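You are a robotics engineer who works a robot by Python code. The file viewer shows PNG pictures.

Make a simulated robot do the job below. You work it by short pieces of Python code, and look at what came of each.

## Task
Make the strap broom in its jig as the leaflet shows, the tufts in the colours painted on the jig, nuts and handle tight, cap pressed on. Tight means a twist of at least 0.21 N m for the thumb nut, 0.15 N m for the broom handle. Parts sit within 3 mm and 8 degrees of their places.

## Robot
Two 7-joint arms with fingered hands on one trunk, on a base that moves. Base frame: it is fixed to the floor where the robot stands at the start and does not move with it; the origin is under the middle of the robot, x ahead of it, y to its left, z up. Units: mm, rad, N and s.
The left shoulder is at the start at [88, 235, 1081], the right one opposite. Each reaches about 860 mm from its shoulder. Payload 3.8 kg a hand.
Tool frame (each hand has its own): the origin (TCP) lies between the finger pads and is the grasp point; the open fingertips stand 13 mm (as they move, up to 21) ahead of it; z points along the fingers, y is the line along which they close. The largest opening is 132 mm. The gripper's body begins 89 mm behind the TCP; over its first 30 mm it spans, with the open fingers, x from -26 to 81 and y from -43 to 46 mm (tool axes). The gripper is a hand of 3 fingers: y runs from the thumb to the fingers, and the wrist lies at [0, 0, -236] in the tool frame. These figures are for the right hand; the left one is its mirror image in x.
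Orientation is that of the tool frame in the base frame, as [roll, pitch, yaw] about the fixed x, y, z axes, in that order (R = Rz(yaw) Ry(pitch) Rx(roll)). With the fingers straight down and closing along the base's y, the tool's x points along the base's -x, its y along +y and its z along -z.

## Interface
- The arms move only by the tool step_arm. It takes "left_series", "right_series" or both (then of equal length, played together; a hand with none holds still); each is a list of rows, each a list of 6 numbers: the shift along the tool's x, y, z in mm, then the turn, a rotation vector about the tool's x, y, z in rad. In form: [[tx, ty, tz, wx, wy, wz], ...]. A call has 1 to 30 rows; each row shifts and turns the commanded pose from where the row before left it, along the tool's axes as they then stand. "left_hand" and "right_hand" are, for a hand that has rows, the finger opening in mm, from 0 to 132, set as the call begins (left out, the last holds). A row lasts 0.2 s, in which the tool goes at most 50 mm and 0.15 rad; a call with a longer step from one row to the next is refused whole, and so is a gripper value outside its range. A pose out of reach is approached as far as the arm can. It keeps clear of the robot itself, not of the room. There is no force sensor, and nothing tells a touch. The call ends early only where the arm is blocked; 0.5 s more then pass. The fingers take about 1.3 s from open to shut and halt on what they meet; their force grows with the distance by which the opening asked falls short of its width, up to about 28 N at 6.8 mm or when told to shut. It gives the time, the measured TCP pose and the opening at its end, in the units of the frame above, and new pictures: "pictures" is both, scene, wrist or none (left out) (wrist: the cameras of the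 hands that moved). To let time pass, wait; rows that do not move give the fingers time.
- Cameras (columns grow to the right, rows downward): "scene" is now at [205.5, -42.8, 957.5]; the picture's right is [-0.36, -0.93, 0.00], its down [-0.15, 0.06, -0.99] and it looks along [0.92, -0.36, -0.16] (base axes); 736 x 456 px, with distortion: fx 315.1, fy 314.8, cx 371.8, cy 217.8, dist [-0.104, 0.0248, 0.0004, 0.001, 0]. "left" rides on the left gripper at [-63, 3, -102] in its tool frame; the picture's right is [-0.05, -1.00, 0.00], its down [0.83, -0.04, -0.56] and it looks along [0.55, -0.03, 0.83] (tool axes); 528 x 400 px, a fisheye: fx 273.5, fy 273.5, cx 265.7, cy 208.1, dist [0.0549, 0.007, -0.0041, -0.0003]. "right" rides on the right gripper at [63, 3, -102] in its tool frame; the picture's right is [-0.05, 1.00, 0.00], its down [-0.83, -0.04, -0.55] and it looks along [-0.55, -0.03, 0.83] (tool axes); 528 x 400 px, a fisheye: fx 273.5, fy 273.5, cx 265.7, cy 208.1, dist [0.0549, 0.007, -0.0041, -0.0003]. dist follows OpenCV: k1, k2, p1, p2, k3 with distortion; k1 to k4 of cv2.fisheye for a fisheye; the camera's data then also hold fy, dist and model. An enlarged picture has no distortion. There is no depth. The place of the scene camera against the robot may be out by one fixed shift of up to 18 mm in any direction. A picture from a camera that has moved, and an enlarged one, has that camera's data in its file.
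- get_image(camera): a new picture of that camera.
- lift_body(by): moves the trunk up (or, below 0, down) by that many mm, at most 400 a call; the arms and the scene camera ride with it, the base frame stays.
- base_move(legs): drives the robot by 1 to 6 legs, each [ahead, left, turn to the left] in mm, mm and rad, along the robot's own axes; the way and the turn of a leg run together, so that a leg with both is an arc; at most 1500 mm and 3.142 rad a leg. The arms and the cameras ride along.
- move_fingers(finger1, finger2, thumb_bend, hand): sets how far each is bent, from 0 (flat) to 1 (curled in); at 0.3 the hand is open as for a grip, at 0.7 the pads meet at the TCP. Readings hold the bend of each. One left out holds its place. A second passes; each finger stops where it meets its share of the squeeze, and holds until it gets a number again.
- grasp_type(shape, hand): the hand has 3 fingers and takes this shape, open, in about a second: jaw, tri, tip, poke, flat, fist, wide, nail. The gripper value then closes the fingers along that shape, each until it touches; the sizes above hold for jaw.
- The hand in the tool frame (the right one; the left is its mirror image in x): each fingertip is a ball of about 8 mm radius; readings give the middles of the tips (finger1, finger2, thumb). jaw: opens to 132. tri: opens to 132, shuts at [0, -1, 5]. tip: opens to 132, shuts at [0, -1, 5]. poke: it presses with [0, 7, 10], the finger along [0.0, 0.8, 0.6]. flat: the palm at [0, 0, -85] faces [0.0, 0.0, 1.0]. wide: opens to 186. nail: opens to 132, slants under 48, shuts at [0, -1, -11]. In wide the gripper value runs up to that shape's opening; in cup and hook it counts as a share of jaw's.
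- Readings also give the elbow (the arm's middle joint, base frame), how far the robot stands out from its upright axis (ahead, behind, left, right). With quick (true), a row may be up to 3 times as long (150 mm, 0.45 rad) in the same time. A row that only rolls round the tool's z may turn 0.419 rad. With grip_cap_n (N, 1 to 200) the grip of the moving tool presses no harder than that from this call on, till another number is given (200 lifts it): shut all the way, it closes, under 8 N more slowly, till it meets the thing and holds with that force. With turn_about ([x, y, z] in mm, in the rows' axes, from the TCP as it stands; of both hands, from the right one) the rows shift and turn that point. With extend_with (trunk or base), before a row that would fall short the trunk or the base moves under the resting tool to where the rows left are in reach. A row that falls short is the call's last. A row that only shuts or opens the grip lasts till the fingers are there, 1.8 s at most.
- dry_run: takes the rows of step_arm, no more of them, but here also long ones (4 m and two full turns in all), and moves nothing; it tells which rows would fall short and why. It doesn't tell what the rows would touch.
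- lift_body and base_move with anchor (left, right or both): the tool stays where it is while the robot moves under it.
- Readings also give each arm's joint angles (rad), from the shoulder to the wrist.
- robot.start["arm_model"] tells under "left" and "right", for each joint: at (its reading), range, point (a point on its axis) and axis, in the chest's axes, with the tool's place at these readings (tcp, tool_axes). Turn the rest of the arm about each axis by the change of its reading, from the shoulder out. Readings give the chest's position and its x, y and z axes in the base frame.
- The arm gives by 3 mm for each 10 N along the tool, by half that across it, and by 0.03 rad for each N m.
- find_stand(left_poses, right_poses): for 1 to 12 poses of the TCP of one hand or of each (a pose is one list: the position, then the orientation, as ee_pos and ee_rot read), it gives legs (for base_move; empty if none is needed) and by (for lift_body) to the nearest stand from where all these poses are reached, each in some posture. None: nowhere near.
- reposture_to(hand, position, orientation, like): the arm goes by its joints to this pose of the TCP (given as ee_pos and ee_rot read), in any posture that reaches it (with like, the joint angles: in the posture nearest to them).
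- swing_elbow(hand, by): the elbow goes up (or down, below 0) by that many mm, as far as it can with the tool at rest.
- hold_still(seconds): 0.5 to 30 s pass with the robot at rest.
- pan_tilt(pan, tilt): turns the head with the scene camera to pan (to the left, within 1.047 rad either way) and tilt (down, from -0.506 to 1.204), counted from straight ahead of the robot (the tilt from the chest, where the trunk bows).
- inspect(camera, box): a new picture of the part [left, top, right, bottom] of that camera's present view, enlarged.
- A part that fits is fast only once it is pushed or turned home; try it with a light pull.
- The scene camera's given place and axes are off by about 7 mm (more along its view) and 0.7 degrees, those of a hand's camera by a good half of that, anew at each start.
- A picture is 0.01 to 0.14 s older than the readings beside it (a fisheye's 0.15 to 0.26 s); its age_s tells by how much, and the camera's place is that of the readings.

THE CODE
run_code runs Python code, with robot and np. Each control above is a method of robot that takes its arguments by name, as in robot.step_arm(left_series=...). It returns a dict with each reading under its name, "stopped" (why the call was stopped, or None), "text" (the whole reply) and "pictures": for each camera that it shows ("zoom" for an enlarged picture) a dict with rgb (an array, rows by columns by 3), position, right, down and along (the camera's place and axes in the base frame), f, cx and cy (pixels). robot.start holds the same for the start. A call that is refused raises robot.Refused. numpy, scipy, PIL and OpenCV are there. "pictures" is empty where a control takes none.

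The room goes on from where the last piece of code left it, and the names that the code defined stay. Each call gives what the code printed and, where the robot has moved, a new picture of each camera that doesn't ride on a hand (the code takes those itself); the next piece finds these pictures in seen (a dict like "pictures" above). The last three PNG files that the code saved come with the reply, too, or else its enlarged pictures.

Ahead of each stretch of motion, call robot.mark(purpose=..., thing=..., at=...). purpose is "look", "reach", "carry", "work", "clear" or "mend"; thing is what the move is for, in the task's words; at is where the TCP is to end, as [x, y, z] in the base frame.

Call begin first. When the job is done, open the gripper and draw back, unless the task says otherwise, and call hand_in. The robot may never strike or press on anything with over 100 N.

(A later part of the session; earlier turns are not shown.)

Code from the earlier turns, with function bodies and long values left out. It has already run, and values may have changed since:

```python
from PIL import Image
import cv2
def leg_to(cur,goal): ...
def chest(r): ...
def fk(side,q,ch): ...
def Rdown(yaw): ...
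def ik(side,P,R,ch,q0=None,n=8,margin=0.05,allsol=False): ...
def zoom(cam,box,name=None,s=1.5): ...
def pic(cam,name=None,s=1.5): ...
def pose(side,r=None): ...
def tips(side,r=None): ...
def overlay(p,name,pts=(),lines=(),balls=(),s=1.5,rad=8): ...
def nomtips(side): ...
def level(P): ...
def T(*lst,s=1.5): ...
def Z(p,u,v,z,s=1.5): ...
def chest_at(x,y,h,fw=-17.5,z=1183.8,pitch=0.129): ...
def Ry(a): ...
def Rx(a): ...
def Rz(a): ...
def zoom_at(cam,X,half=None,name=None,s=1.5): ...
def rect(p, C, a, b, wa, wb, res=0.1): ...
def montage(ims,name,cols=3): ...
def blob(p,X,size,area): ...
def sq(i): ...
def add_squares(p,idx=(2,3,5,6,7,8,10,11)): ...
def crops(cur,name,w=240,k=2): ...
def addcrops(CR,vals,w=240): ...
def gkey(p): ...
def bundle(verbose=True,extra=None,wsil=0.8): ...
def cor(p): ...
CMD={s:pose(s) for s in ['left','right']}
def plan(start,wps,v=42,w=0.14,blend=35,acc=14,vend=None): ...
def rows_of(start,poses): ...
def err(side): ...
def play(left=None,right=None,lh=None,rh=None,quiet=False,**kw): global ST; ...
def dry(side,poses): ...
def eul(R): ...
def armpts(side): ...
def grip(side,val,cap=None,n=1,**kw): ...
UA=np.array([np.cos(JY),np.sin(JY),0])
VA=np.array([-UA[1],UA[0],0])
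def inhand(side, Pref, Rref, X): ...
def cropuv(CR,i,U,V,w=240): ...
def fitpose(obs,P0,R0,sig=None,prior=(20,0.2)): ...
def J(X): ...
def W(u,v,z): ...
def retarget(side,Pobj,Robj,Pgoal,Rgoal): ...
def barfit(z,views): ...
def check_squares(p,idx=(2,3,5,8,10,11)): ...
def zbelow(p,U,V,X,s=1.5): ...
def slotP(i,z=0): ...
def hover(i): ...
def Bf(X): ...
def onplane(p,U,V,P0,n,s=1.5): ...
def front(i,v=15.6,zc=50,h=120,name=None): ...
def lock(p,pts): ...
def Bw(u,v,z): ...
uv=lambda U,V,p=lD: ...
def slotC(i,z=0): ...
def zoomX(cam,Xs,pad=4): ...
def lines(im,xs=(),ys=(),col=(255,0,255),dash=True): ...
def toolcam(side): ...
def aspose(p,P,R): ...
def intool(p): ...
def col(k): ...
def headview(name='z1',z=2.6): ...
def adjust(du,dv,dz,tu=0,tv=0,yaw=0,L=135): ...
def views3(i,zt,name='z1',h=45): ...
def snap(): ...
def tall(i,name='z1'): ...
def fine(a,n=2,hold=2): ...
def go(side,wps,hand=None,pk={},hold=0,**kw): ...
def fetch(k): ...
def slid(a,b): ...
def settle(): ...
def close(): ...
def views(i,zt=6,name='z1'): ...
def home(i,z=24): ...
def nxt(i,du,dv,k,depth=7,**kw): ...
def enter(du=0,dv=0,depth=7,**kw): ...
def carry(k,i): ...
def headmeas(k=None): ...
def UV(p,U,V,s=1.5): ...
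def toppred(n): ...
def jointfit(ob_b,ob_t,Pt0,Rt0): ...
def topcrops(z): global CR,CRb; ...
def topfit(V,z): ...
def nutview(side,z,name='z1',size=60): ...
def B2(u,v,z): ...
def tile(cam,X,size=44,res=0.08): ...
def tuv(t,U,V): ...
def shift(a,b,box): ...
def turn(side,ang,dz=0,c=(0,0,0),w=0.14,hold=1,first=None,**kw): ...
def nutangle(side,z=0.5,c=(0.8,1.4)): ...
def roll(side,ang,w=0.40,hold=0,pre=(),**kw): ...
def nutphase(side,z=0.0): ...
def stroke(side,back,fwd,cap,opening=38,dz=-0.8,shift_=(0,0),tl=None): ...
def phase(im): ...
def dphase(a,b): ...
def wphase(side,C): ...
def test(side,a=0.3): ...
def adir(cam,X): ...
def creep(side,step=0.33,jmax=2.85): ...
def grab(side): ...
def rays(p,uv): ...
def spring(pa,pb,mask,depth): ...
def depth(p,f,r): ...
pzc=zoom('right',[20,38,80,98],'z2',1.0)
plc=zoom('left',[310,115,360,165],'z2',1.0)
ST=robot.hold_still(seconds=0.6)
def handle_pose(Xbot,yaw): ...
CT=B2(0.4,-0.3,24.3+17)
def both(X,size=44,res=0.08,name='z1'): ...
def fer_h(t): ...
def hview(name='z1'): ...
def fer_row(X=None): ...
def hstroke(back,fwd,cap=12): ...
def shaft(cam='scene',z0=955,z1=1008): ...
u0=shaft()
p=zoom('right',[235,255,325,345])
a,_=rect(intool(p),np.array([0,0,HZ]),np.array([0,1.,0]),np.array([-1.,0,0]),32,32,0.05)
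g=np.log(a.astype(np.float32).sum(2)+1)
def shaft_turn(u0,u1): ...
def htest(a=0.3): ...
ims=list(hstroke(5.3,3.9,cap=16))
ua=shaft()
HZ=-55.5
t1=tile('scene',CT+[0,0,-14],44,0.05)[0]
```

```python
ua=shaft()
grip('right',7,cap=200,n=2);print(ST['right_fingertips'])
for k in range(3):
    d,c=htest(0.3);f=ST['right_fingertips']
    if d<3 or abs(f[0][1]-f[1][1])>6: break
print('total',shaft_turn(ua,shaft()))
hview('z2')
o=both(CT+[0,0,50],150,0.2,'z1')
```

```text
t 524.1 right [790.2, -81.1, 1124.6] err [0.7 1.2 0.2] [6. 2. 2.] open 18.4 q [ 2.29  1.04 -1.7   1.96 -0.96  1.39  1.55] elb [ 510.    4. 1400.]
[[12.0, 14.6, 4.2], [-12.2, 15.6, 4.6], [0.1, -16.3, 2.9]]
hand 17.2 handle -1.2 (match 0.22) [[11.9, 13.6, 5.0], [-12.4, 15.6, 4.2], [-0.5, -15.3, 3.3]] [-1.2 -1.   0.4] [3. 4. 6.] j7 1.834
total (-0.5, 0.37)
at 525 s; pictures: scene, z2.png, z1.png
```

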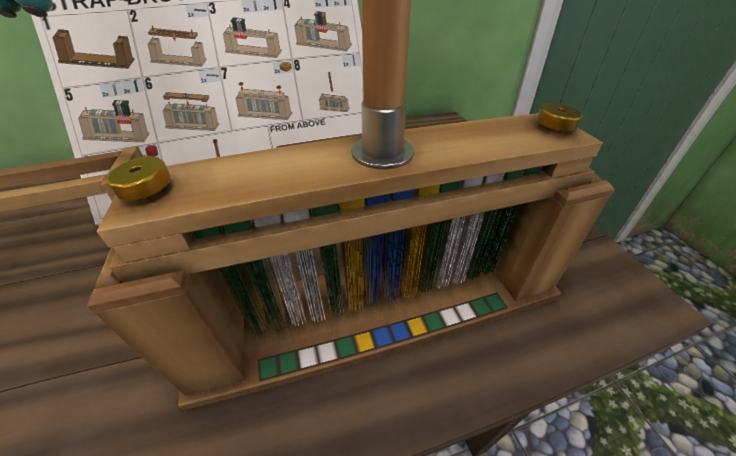

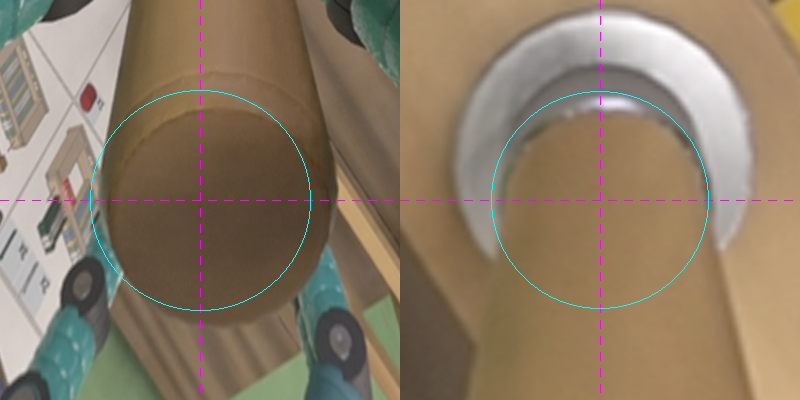

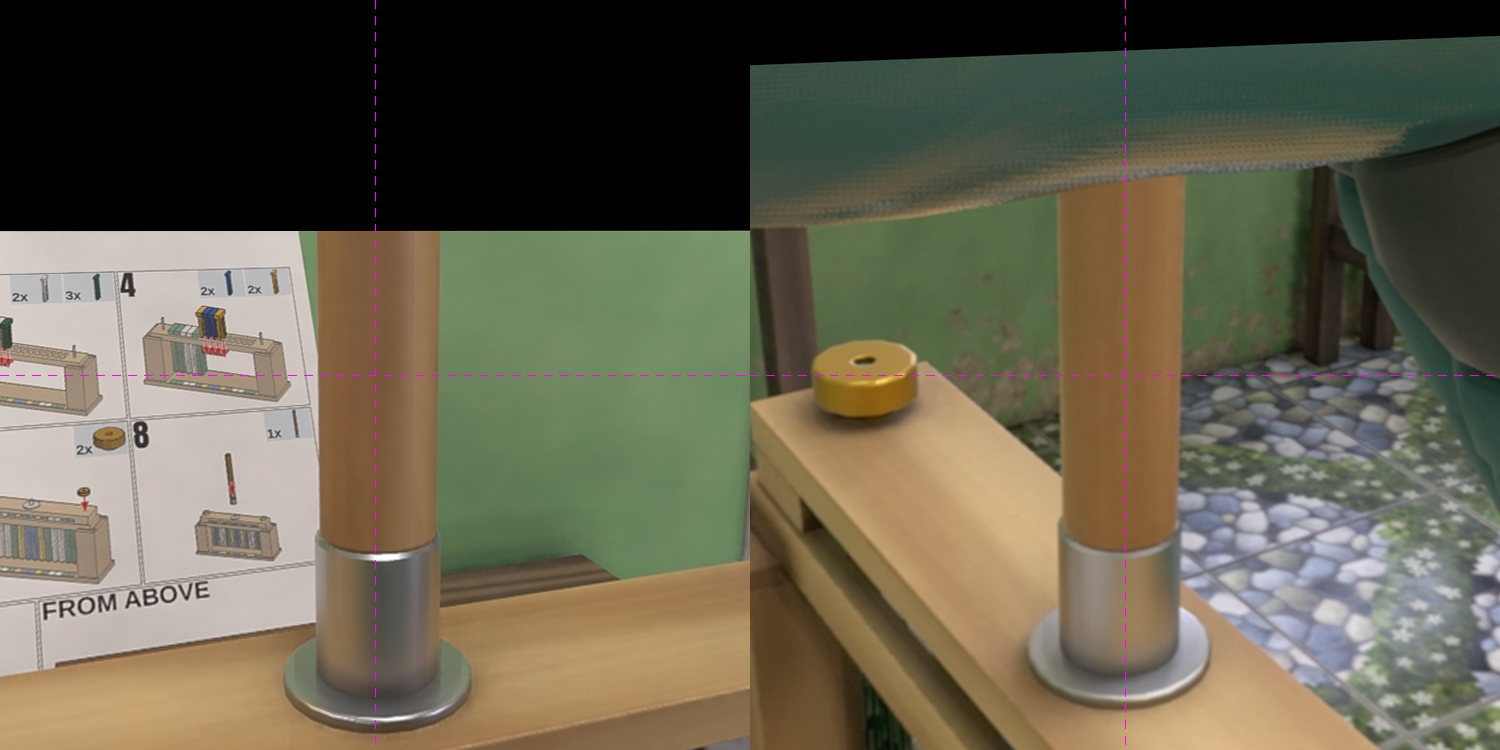

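```python
print(ST['right_opening'],ST['right_bend'])
def curve(u0,u1):
    a=u0[70:]-u0[70:].mean(0);b=u1[70:]-u1[70:].mean(0);a=a[:,30:-30];b=b[:,30:-30];best=[]
    for s in range(-20,130):
        A=a[:,s:] if s>=0 else a[:,:s];B=b[:,:b.shape[1]-s] if s>=0 else b[:,-s:]
        best.append((A*B).sum()/np.sqrt((A*A).sum()*(B*B).sum()))
    return np.round(best[::4],2)
us=[shaft() for k in range(4)]
print(curve(us[0],us[1]));ub=np.mean(us,0);print(curve(ua,ub));print(curve(u0,ub))
montage([np.clip(128+u*6000,0,255).astype(np.uint8) for u in (ua,us[0],ub)],'z1',3)
```

```text
17.5 [0.67, 0.66, 0.65]
[-0.32 -0.17  0.11  0.46  0.78  0.94  0.79  0.48  0.14 -0.14 -0.3  -0.34
 -0.32 -0.25 -0.17 -0.09 -0.03  0.01  0.02 -0.01 -0.06 -0.11 -0.16 -0.17
 -0.12 -0.06  0.01  0.06  0.1   0.12  0.13  0.13  0.12  0.1   0.07  0.02
 -0.04 -0.1 ]
[-0.05  0.08  0.21  0.31  0.37  0.36  0.28  0.19  0.1   0.04  0.01 -0.
 -0.02 -0.03 -0.04 -0.03 -0.03 -0.04 -0.05 -0.08 -0.12 -0.15 -0.17 -0.16
 -0.12 -0.07 -0.02  0.03  0.07  0.12  0.16  0.15  0.11  0.05  0.01 -0.01
 -0.02 -0.02]
[-0.03  0.05  0.13  0.2   0.23  0.22  0.16  0.07 -0.02 -0.07 -0.07 -0.05
 -0.01  0.02  0.02  0.01 -0.02 -0.05 -0.09 -0.12 -0.14 -0.14 -0.11 -0.06
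  0.01  0.07  0.12  0.14  0.14  0.13  0.11  0.08  0.05  0.   -0.04 -0.07
 -0.09 -0.09]
at 525 s; pictures: z1.png
```

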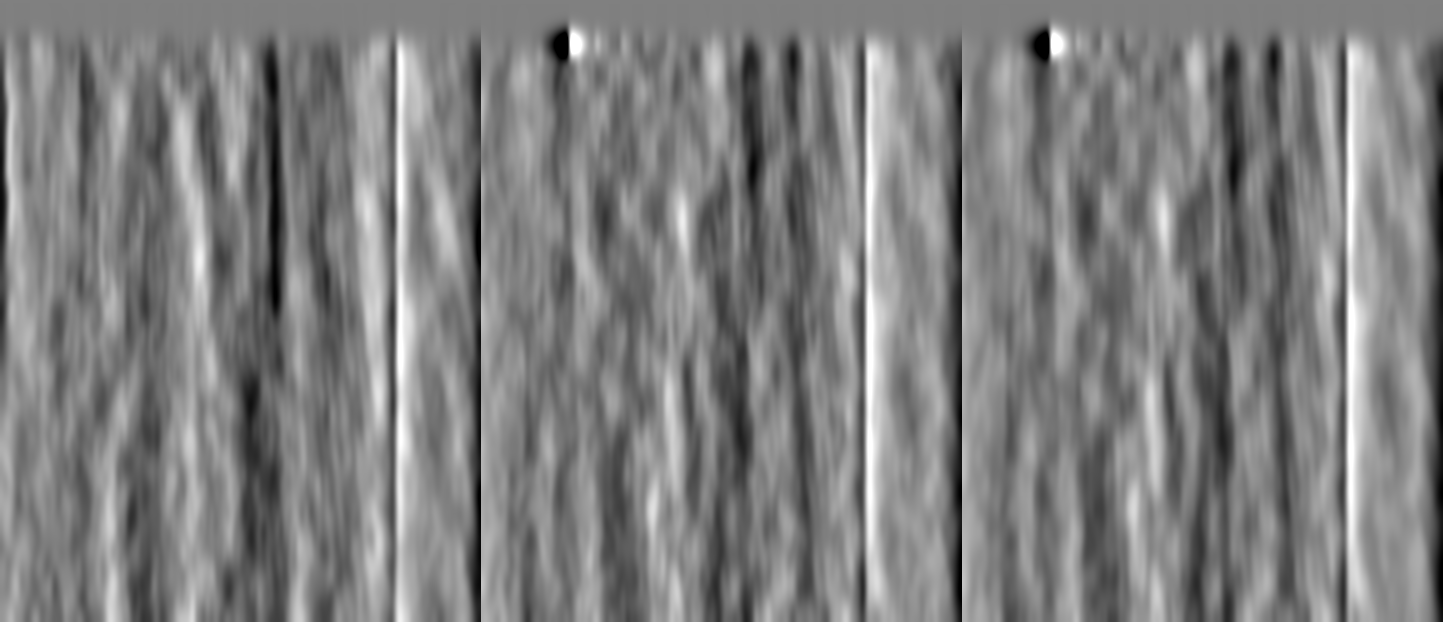

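```python
def seam(u):
    v=u[80:].mean(0);d=np.abs(np.gradient(v))[12:-25];k=np.argsort(-d)
    out=[]
    for i in k:
        if all(abs(i-j)>14 for j,_ in out): out.append((i,d[i]))
        if len(out)==3: break
    return [(round((i+12)*0.25-60,2),round(float(x*1000),1)) for i,x in out]
print(seam(u0),seam(ua),seam(ub))
t=tile('scene',np.array([CT[0],CT[1],980.]),56,0.08)[0].astype(np.float32)
Image.fromarray(np.clip((t-t[200:600,280:440].mean((0,1)))*4+128,0,255).astype(np.uint8)).save('z1.png')
def topface():
    p=zoom('right',[235,250,325,340]);a,_=rect(intool(p),np.array([0,0,HZ]),np.array([0,1.,0]),np.array([-1.,0,0]),36,36,0.06)
    a=a.astype(np.float32);return np.clip((a-a[220:380,220:380].mean((0,1)))*5+128,0,255).astype(np.uint8)
tf0=topface();Image.fromarray(tf0).save('z2.png')
```

```text
[(np.float64(-22.5), 4.2), (np.float64(-37.0), 1.0), (np.float64(-56.5), 0.8)] [(np.float64(39.0), 5.3), (np.float64(10.0), 1.3), (np.float64(-28.75), 1.0)] [(np.float64(36.0), 5.5), (np.float64(4.75), 0.9), (np.float64(-37.0), 0.7)]
at 525 s; pictures: z1.png, z2.png
```

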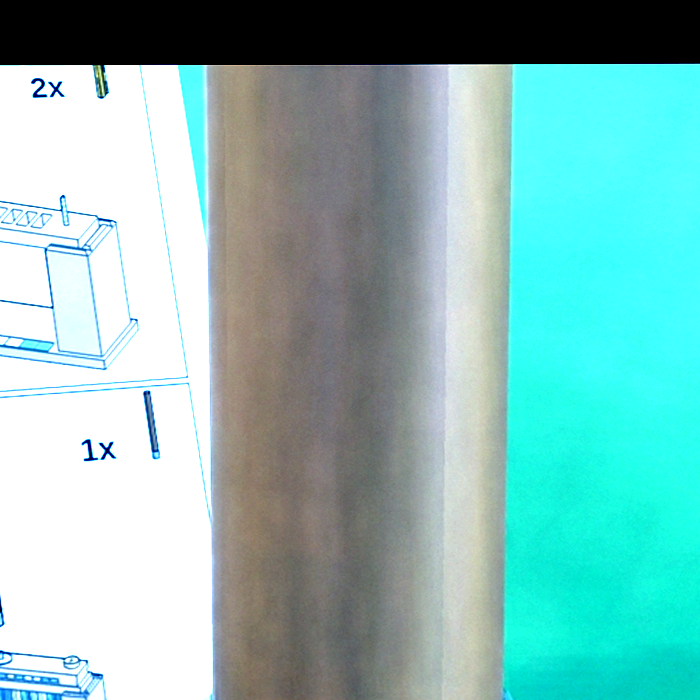

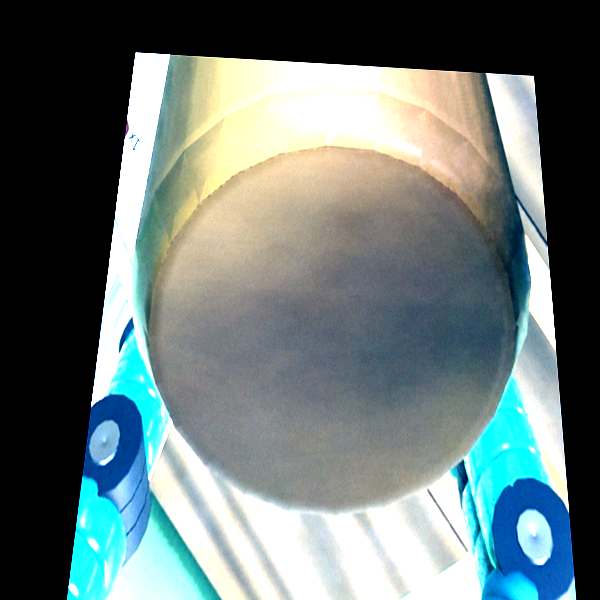

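```python
s0=seam(shaft())[0]
P,R=CMD['right'];a=0.35
play(right=[(P,R@Rz(x)) for x in [0,0,a/4,a/2,3*a/4,a,a]],rh=0)
print(ST['right_fingertips'],s0,seam(shaft())[0])
tf1=topface();montage([tf0,tf1],'z2',2)
o=both(CT+[0,0,50],150,0.2,'z1')
```

```text
t 526.8 right [788.8, -82.4, 1125.7] err [-0.7 -0.1  1.3] [6. 3. 8.] open 17.6 q [ 2.36  1.03 -1.81  1.95 -0.92  1.33  2.14] elb [ 514.   17. 1415.]
[[11.7, 10.3, 2.5], [-11.8, 16.9, 5.0], [-0.5, -15.3, 3.3]] (np.float64(36.25), 5.3) (np.float64(27.75), 6.6)
at 527 s; pictures: scene, z2.png, z1.png
```

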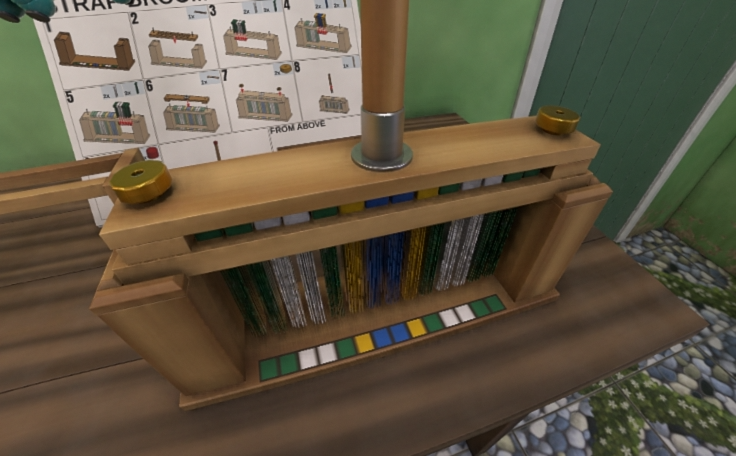

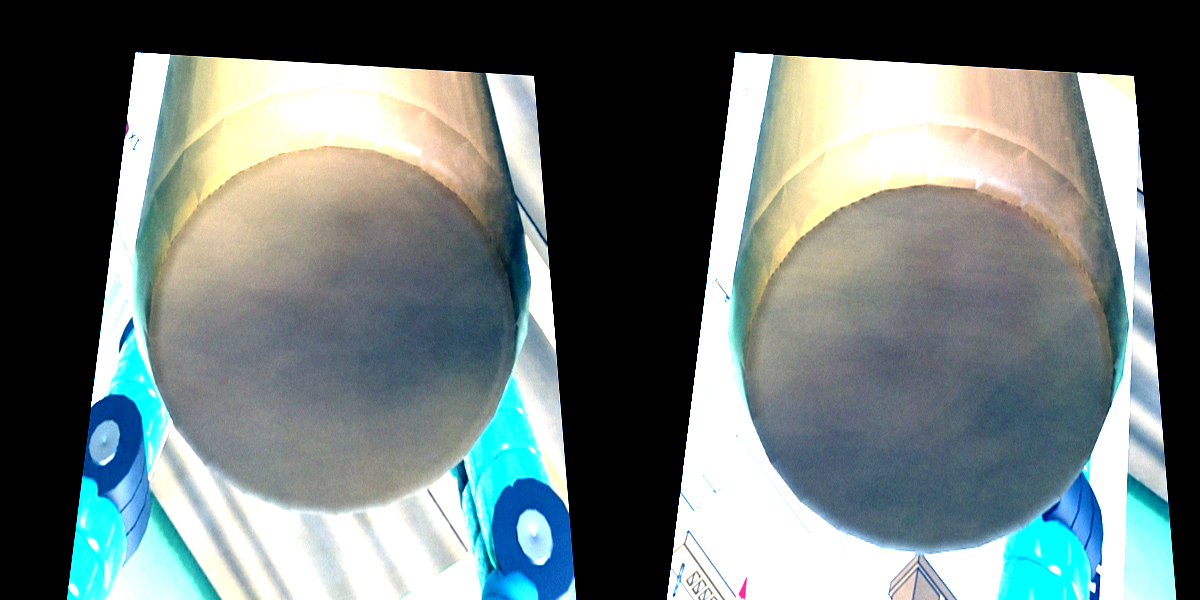

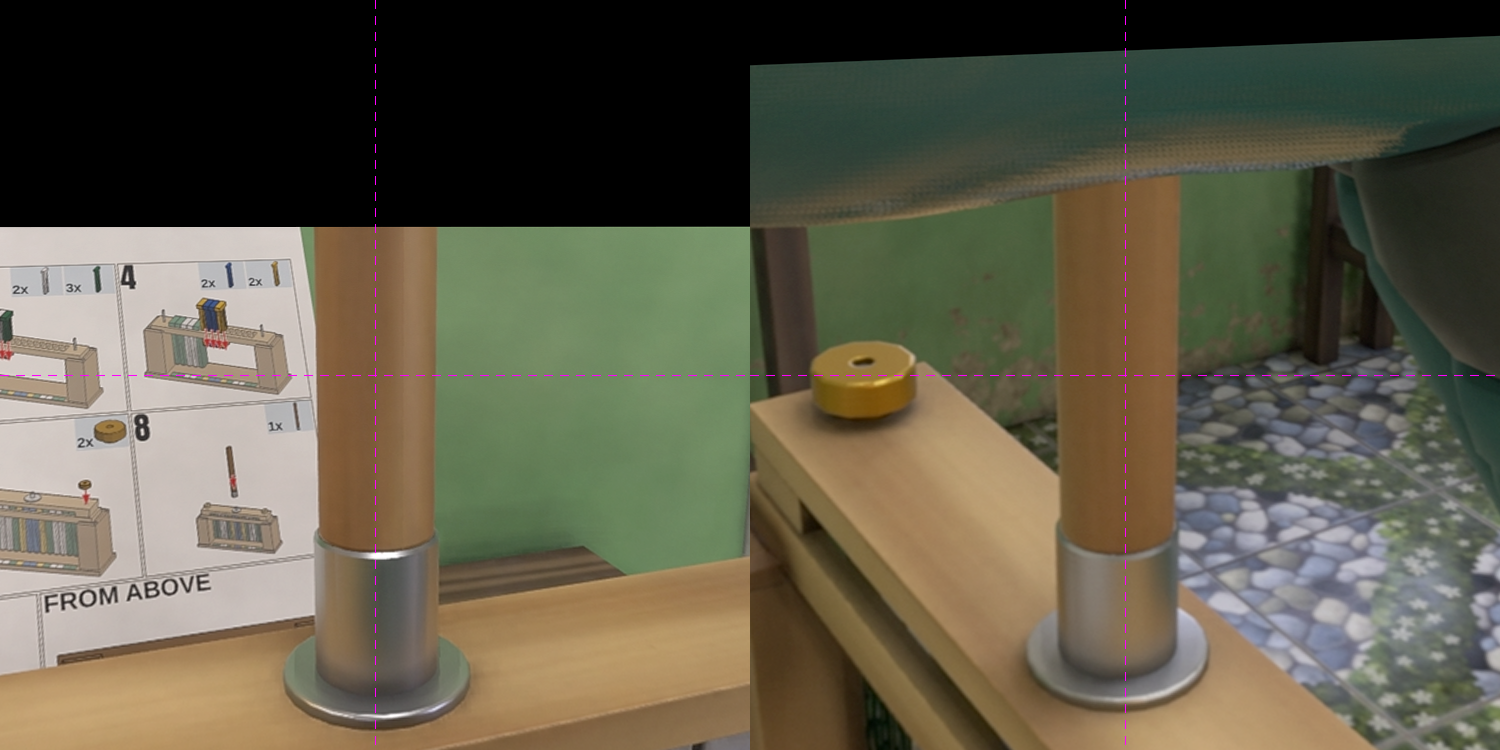

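```python
print(T((pzc,275,293),(plc,258,283),s=1.0))
for z in [758,762,766]:
    a=Z(plc,258,283,z,s=1.0);print(z,a,np.linalg.norm(Z(plc,176,295,z,s=1.)-Z(plc,340,272,z,s=1.)),Z(pzc,275,293,z,s=1.0))
print(Z(plc,240,172,740.2,s=1.),Z(plc,253,206,762,s=1.),Z(pzc,381,322,740.2,s=1.),Z(pzc,330,322,762,s=1.))
ch=chest(ST);ql=np.array(ST['left_joint angles']);print(fk('left',ql,ch)[2][1])
for yaw in [1.6]:
    for z in [850,790,750]:
        print(z,ik('left',np.array([893,-256.6,z]),Rdown(yaw),ch,ql+[0,0,0,0,0,0,-1.8],n=4))
L=CMD['left']
dry('left',[(np.array([930,-230,960.]),Rdown(0.6)),(np.array([893,-256,850.]),Rdown(1.6)),(np.array([893,-256,790.]),Rdown(1.6)),(np.array([893,-256,750.]),Rdown(1.6))])
```

```text
(array([ 896.39, -256.26,  761.28]), [1.0, 1.0])
758 [ 894.81 -255.75  758.  ] 30.64727849460603 [ 899.54 -256.78  758.  ]
762 [ 896.51 -255.16  762.  ] 30.308256449763554 [ 896.02 -257.33  762.  ]
766 [ 898.21 -254.58  766.  ] 29.969234404920996 [ 892.51 -257.87  766.  ]
[ 910.22 -258.52  740.2 ] [ 911.28 -256.58  762.  ] [ 882.73 -251.58  740.2 ] [ 881.69 -251.9   762.  ]
[1083.62  292.22 1205.58]
850 [ 1.96  0.07 -2.52  0.81 -0.33  0.96  2.07]
790 [ 1.79  0.   -2.52  0.65 -0.39  0.96  2.07]
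750 [ 1.63 -0.06 -2.52  0.42 -0.43  1.02  2.03]
every row is in reach
left fingertips at the last pose, as now bent (base frame): [[855.0, -246.0, 743.0], [856.0, -270.0, 744.0], [930.0, -255.0, 745.0]]
at 527 s; pictures: scene
```

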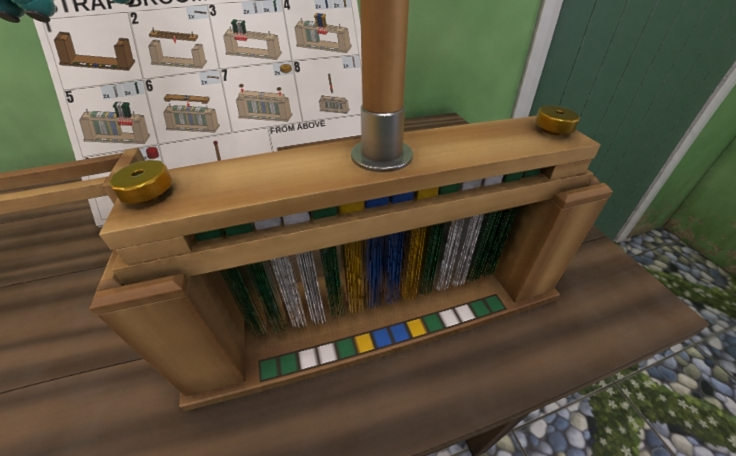

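```python
CP=np.array([896.3,-256.0,761.4])
P,R=CMD['right'];print(np.arctan2(-R[1,0],-R[0,0]))
pr=[CMD['right']]*3+plan(CMD['right'],[(P+[0,0,100],R),(np.array([600,-110,1210.]),Rdown(0.2))],blend=[18,0],v=36,acc=12)
plft=plan(CMD['left'],[(np.array([925,-238,920.]),Rdown(0.7)),(CP+[0,0,40],Rdown(1.5))],blend=[50,0],vend=8)
print(len(pr),len(plft));dry('right',pr);dry('left',plft)
print([p[0].round().tolist() for p in pr])
```

```text
-0.8500776522720241
16 16
every row is in reach
right fingertips at the last pose, as now bent (base frame): [[586.0, -101.0, 1208.0], [609.0, -91.0, 1206.0], [603.0, -124.0, 1208.0]]
every row is in reach
left fingertips at the last pose, as now bent (base frame): [[860.0, -242.0, 795.0], [858.0, -266.0, 796.0], [933.0, -259.0, 796.0]]
[[789.0, -82.0, 1124.0], [789.0, -82.0, 1124.0], [789.0, -82.0, 1124.0], [789.0, -82.0, 1136.0], [789.0, -82.0, 1158.0], [789.0, -82.0, 1192.0], [786.0, -83.0, 1220.0], [765.0, -86.0, 1223.0], [742.0, -89.0, 1221.0], [718.0, -93.0, 1219.0], [694.0, -96.0, 1217.0], [671.0, -100.0, 1215.0], [647.0, -103.0, 1214.0], [624.0, -107.0, 1212.0], [608.0, -109.0, 1211.0], [600.0, -110.0, 1210.0]]
at 527 s; pictures: scene
```

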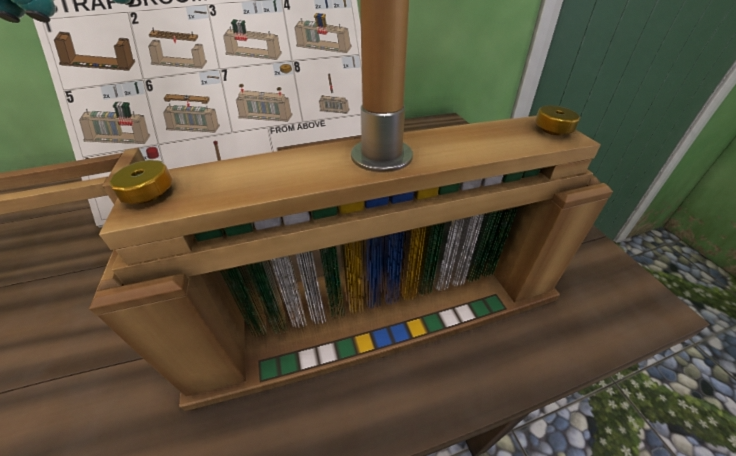

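```python
robot.mark(purpose='reach',thing='red cap',at=(CP+[0,0,-2]).tolist())
play(left=plft+[plft[-1]],right=pr+[pr[-1]],lh=52,rh=60)
pl=pic('left');prr=pic('right');montage([pl['rgb'],prr['rgb']],'z2',2)
pcap=zoom('left',[220,100,320,200],'z1',1.5)
print(seam(shaft()))
```

```text
t 530.7 left [896.9, -256.7, 799.8] err [ 0.6 -0.7 -1.6] [0. 4. 2.] open 51.6 q [ 1.69  0.16 -1.98  0.72 -1.03  1.08  2.17] elb [1046.  -28. 1164.]
t 530.7 right [601.3, -110.3, 1212.3] err [ 1.3 -0.3  2.3] [ 3. -1.  3.] open 60.0 q [ 2.28  1.5  -1.63  1.83 -0.99  1.78  0.72] elb [ 388.   82. 1372.]
[(np.float64(28.0), 6.3), (np.float64(-0.25), 1.2), (np.float64(-10.0), 0.8)]
at 531 s; pictures: scene, z2.png, z1.png
```

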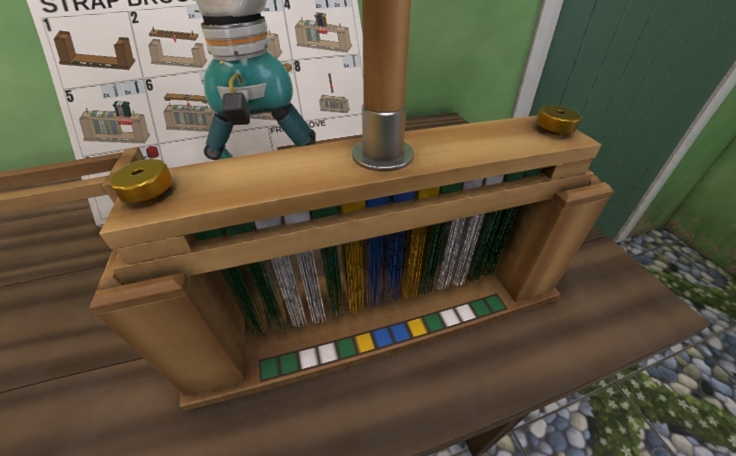

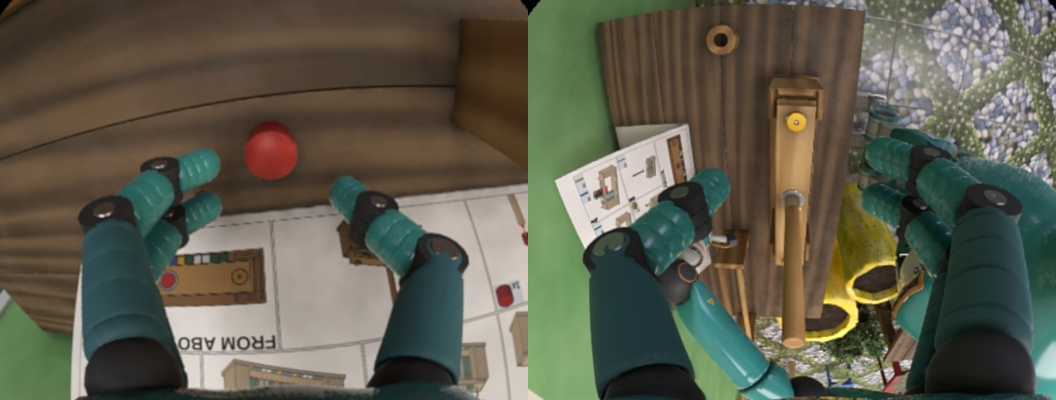

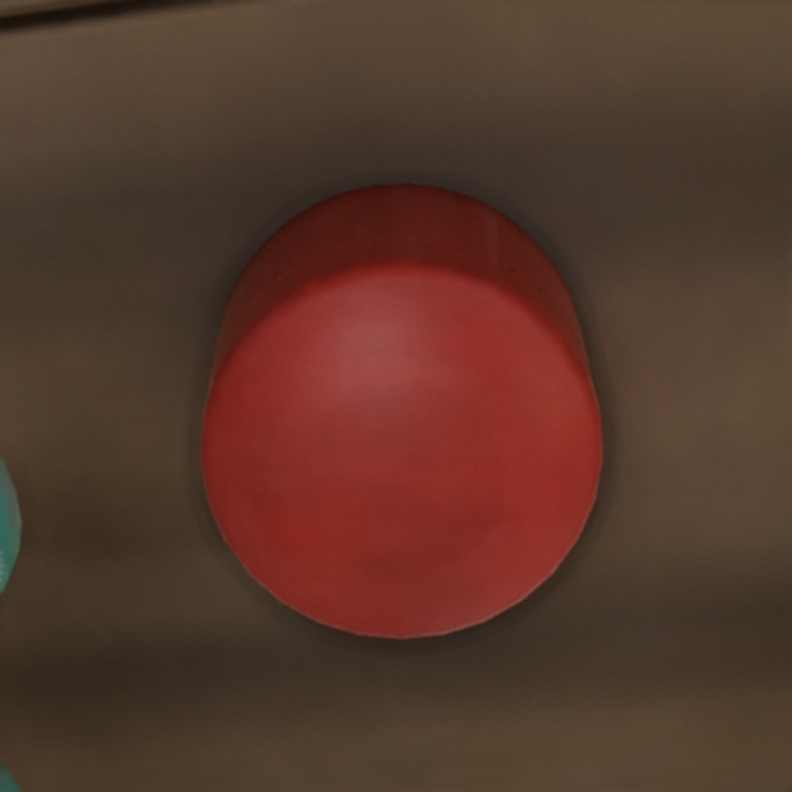

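```python
b=Z(pcap,402,184,740.2);print('foot near edge',b)
for z in [759,761.4,764]:
    n,f_,l,r=Z(pcap,402,262,z),Z(pcap,402,638,z),Z(pcap,202,452,z),Z(pcap,603,452,z);print(z,n,(n+f_)/2,(l+r)/2,np.linalg.norm(l-r),np.linalg.norm(n-f_))
q=intool(pcap);print(Z(q,402,451,38.4))
```

```text
foot near edge [ 896.51 -238.35  740.2 ]
759 [ 896.33 -238.58  759.  ] [ 896.18 -253.99  759.  ] [ 896.22 -253.3   759.  ] 30.765815615556185 30.807879717904612
761.4 [ 896.31 -237.81  761.4 ] [ 896.17 -252.96  761.4 ] [ 896.2  -252.28  761.4 ] 30.262833352342373 30.30420975969641
764 [ 896.3  -236.96  764.  ] [ 896.16 -251.84  764.  ] [ 896.19 -251.18  764.  ] 29.717935900527397 29.75856730497084
[-4.93  1.44 38.4 ]
at 531 s; pictures: none, as the robot has not moved
```

```python
RC=Rdown(1.5);G=np.array([896.3,-252.8,760.0])
go('left',[(G+[0,0,18],RC),(G,RC)],pk=dict(v=14,acc=7,blend=8,vend=4),hold=2)
im,q=nutview('left',-2.0,'z1')
```

```text
t 532.1 left [894.1, -253.7, 758.5] err [-2.2 -0.9 -1.5] [ 0.  4. -0.] open 51.6 q [ 1.59  0.08 -1.99  0.58 -1.05  1.06  2.12] elb [1031.  -21. 1124.]
at 532 s; pictures: scene, z1.png
```

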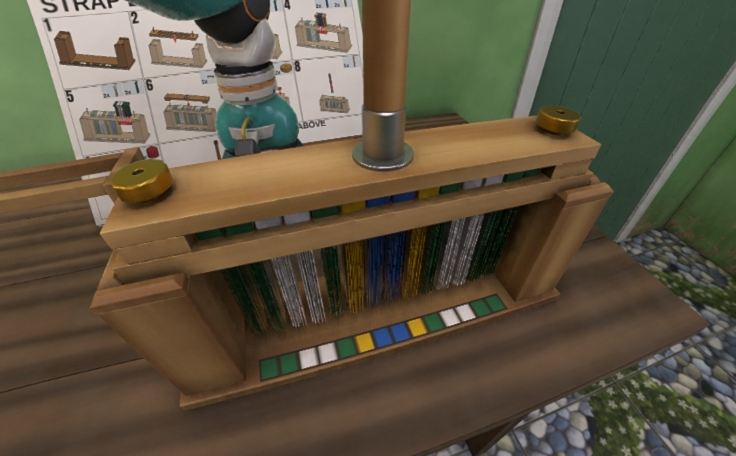

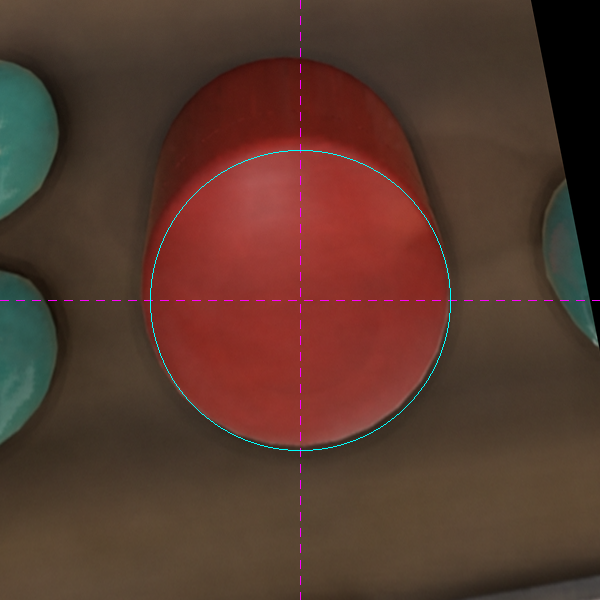

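```python
chk0=check_squares(zoom('scene',[250,280,510,390]))
grip('left',0,cap=20);print(ST['left_fingertips'])
im0,_=nutview('left',-2.0,None)
ST=robot.pan_tilt(pan=-0.35,tilt=-0.40)
HT2=np.array([CT[0],CT[1],1179.5])
def both2(X,size=44,res=0.08,name='z1'):
    t1,a=tile('scene',X,size,res);t2,b=tile('right',X,size,res);c=t1.shape[0]//2
    montage([lines(t1,xs=[c],ys=[c]),lines(t2,xs=[c],ys=[c])],name,2);return (t1,)+a,(t2,)+b
o=both2(HT2,60,0.1);print(adir('scene',HT2),adir('right',HT2));im0.save('z2.png')
```

```text
t 533.9 left [894.1, -254.0, 758.8] err [-2.2 -1.2 -1.2] [ 0.  4. -0.] open 23.8 q [ 1.59  0.08 -1.99  0.59 -1.05  1.06  2.12] elb [1031.  -21. 1124.]
[[-11.7, 19.0, 4.9], [11.5, 19.1, 5.1], [0.7, -19.3, 3.9]]
(array([-0.95,  0.3 ,  0.  ]), np.float64(-25.624910466827995)) (array([ 0.06, -1.  ,  0.  ]), np.float64(28.501926591492612))
at 535 s; pictures: scene, z1.png, z2.png
```

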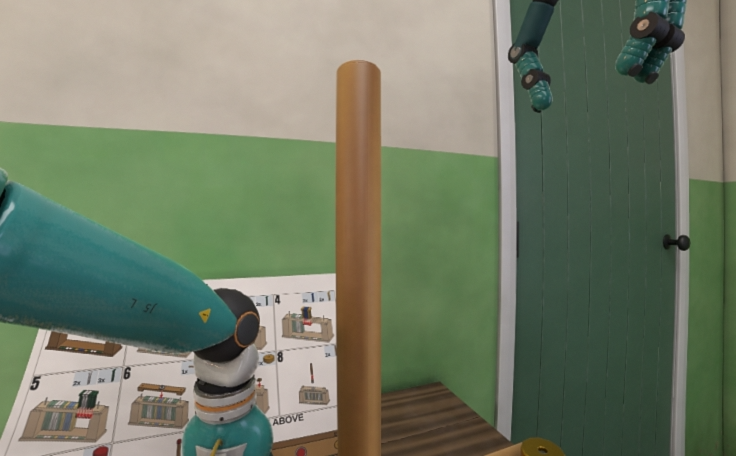

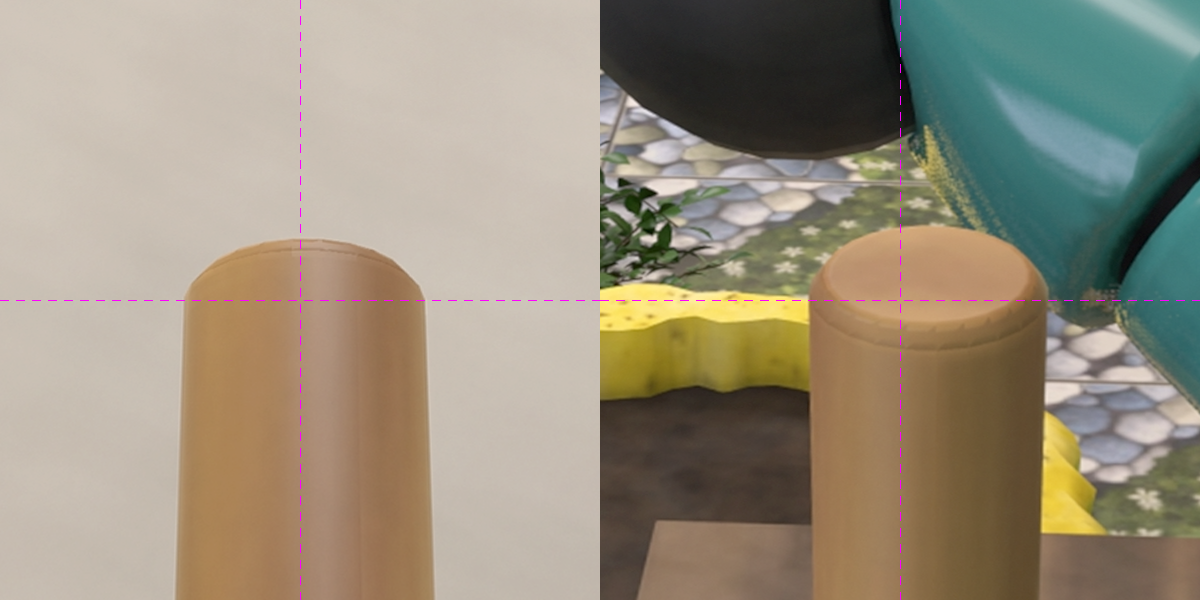

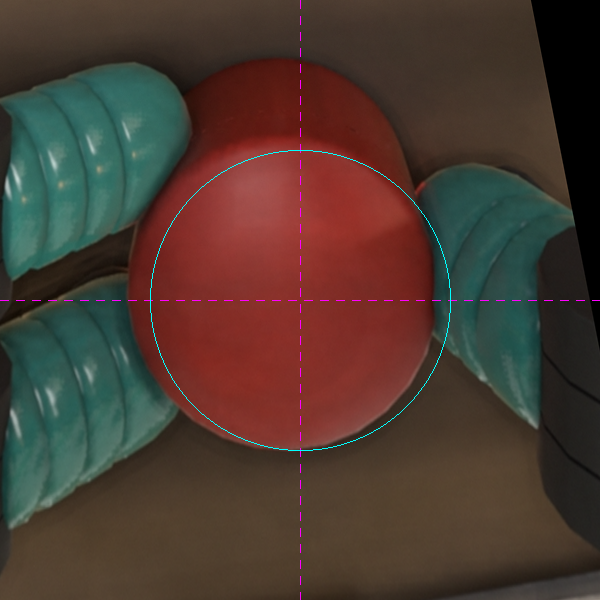

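```python
HT2=np.array([789.7,-83.0,1180.5]);RC2=Rdown(0.15);pc=np.array([-0.5,1.8,18.])
G=HT2+[0,0,15+2]-RC2@pc;print(G)
P,R=CMD['left']
ps=plan(CMD['left'],[(P+[0,0,70],R),(np.array([875,-205,1150.]),Rdown(0.7)),(np.array([835,-140,1228.]),Rdown(0.35)),(G,RC2)],blend=[35,60,35,0],acc=11,vend=6)
print(len(ps));dry('left',ps);print([p[0].round().tolist() for p in ps])
robot.mark(purpose='carry',thing='red cap',at=(G+[0,0,-30]).tolist())
play(left=ps+[ps[-1]]*2);print(ST['left_fingertips'])
o=both2(HT2+[0,0,10],70,0.1);im1,_=nutview('left',-2.0,'z2')
```

```text
[ 789.47  -84.85 1215.5 ]
17
every row is in reach
left fingertips at the last pose, as now bent (base frame): [[798.0, -65.0, 1210.0], [774.0, -69.0, 1210.0], [792.0, -105.0, 1212.0]]
[[896.0, -253.0, 771.0], [896.0, -253.0, 793.0], [896.0, -252.0, 826.0], [894.0, -247.0, 867.0], [891.0, -241.0, 909.0], [888.0, -235.0, 950.0], [886.0, -229.0, 992.0], [883.0, -222.0, 1033.0], [880.0, -216.0, 1075.0], [877.0, -209.0, 1116.0], [869.0, -196.0, 1153.0], [857.0, -175.0, 1186.0], [841.0, -150.0, 1214.0], [821.0, -123.0, 1223.0], [804.0, -102.0, 1219.0], [793.0, -89.0, 1217.0], [789.0, -85.0, 1216.0]]
t 539.2 left [787.4, -85.3, 1214.5] err [-2.1 -0.4 -1. ] [-1.  5. -1.] open 23.9 q [ 2.39  0.45 -1.49  1.27 -0.85  1.62  1.35] elb [1059.   45. 1415.]
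[[-11.7, 19.0, 4.9], [11.5, 19.1, 5.1], [0.7, -19.3, 3.9]]
at 539 s; pictures: scene, z1.png, z2.png
```

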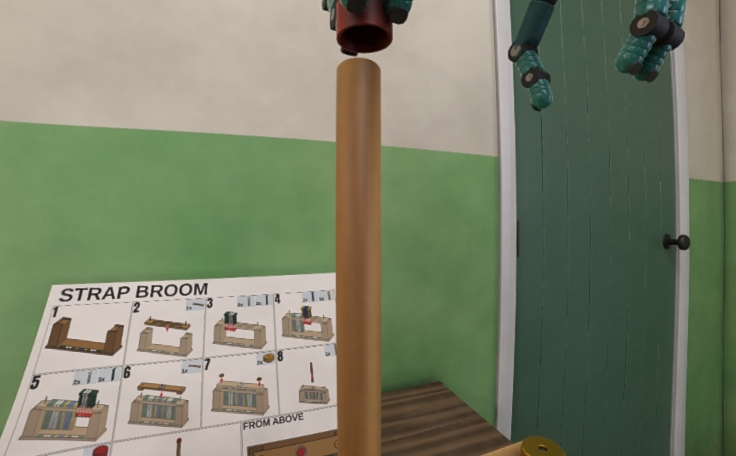

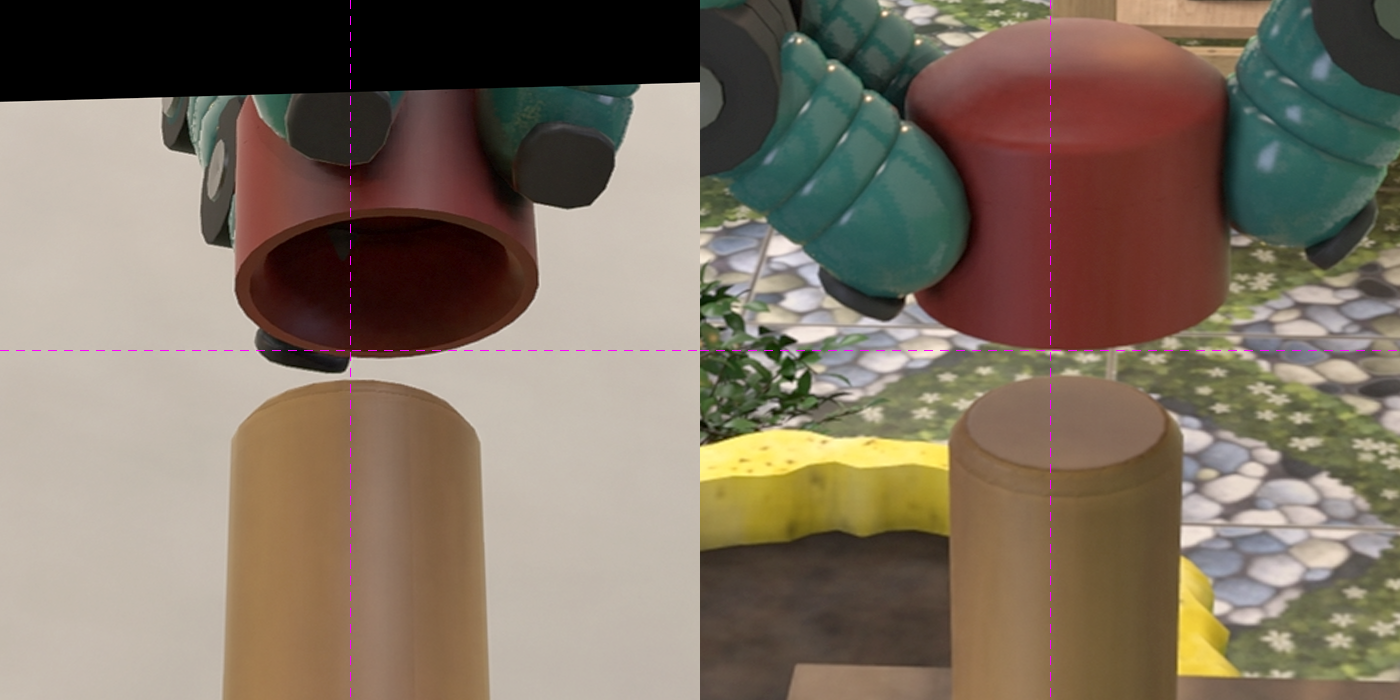

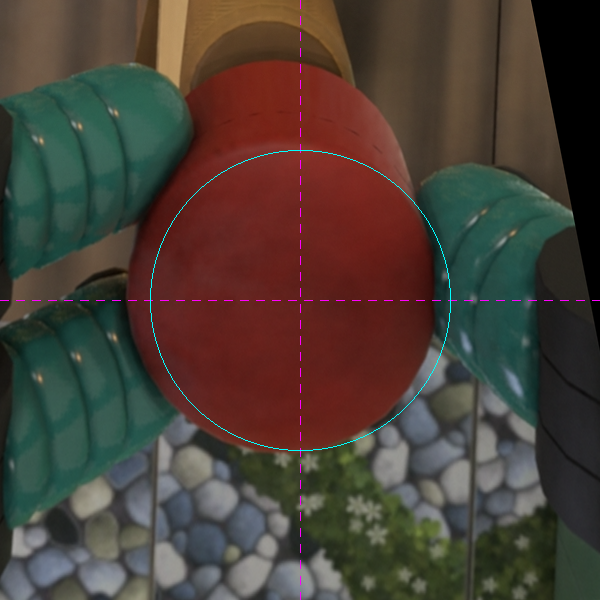

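```python
P,R=CMD['left'];dd=3.3*UA+0.4*VA
play(left=[(P+dd*f+[0,0,-z],R) for f,z in [(0.5,3),(1,7.5),(1,11.5),(1,13.5),(1,13.5),(1,13.5)]])
o=both2(HT2+[0,0,5],56,0.08)
```

```text
t 540.5 left [792.3, -85.2, 1201.3] err [-0.4 -1.1 -0.7] [-1.  5.  1.] open 23.9 q [ 2.37  0.47 -1.5   1.32 -0.87  1.59  1.37] elb [1064.   37. 1413.]
at 541 s; pictures: scene, z1.png
```

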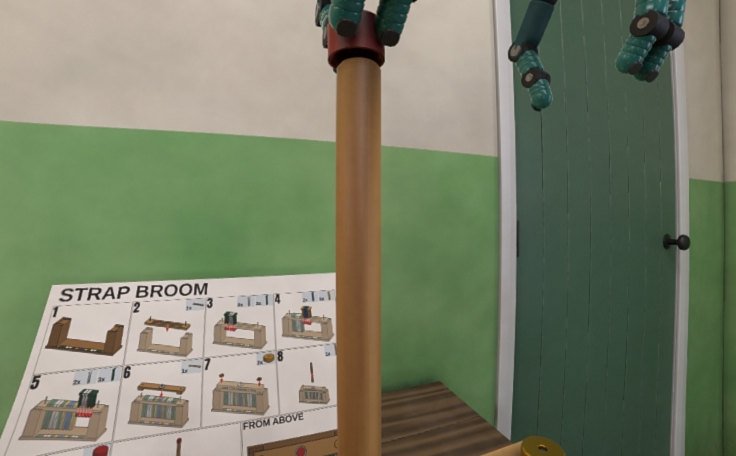

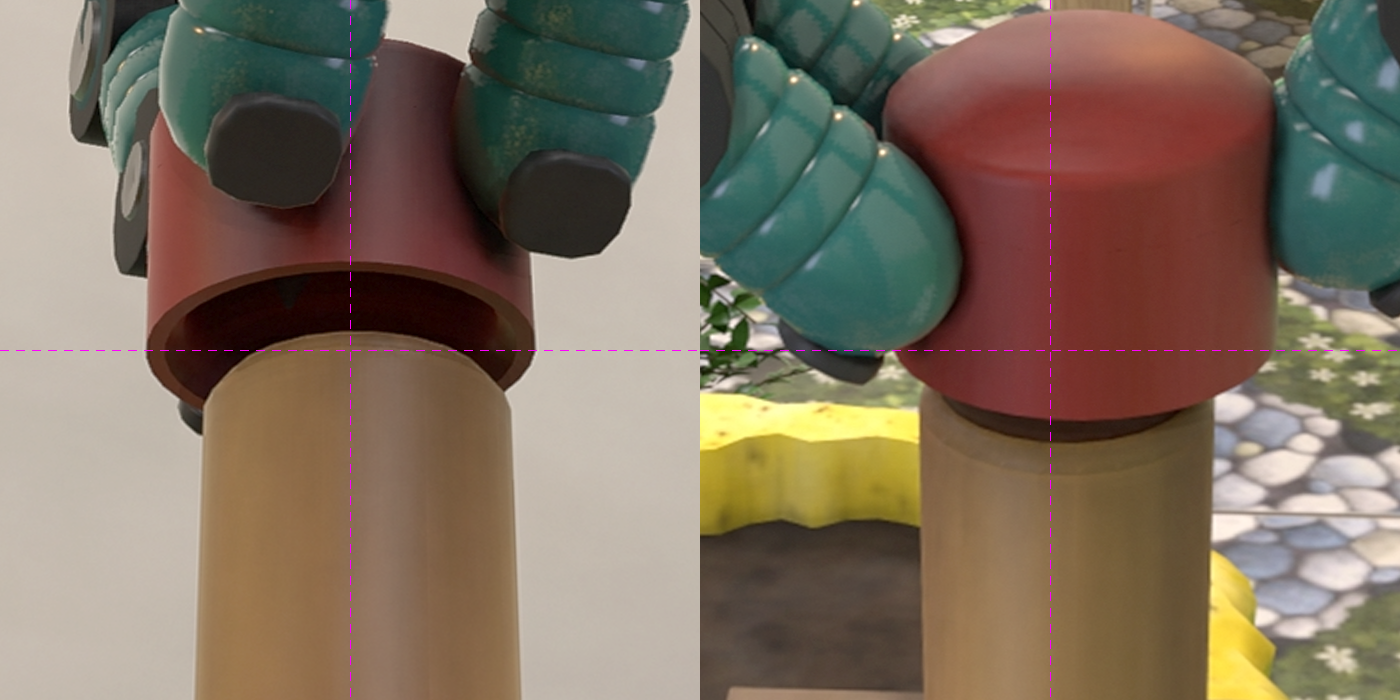

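```python
P,R=CMD['left'];dd=-1.0*UA+1.0*VA
play(left=[(P+dd*f+[0,0,-z],R) for f,z in [(0.7,0.5),(1,1.5),(1,2.5),(1,3.5),(1,3.5),(1,3.5)]])
o=both2(HT2+[0,0,5],56,0.08)
```

```text
t 541.8 left [791.2, -86.1, 1198.4] err [-0.4 -2.9 -0.1] [-1.  5.  1.] open 23.9 q [ 2.37  0.46 -1.5   1.32 -0.87  1.58  1.37] elb [1068.   40. 1411.]
at 542 s; pictures: scene, z1.png
```

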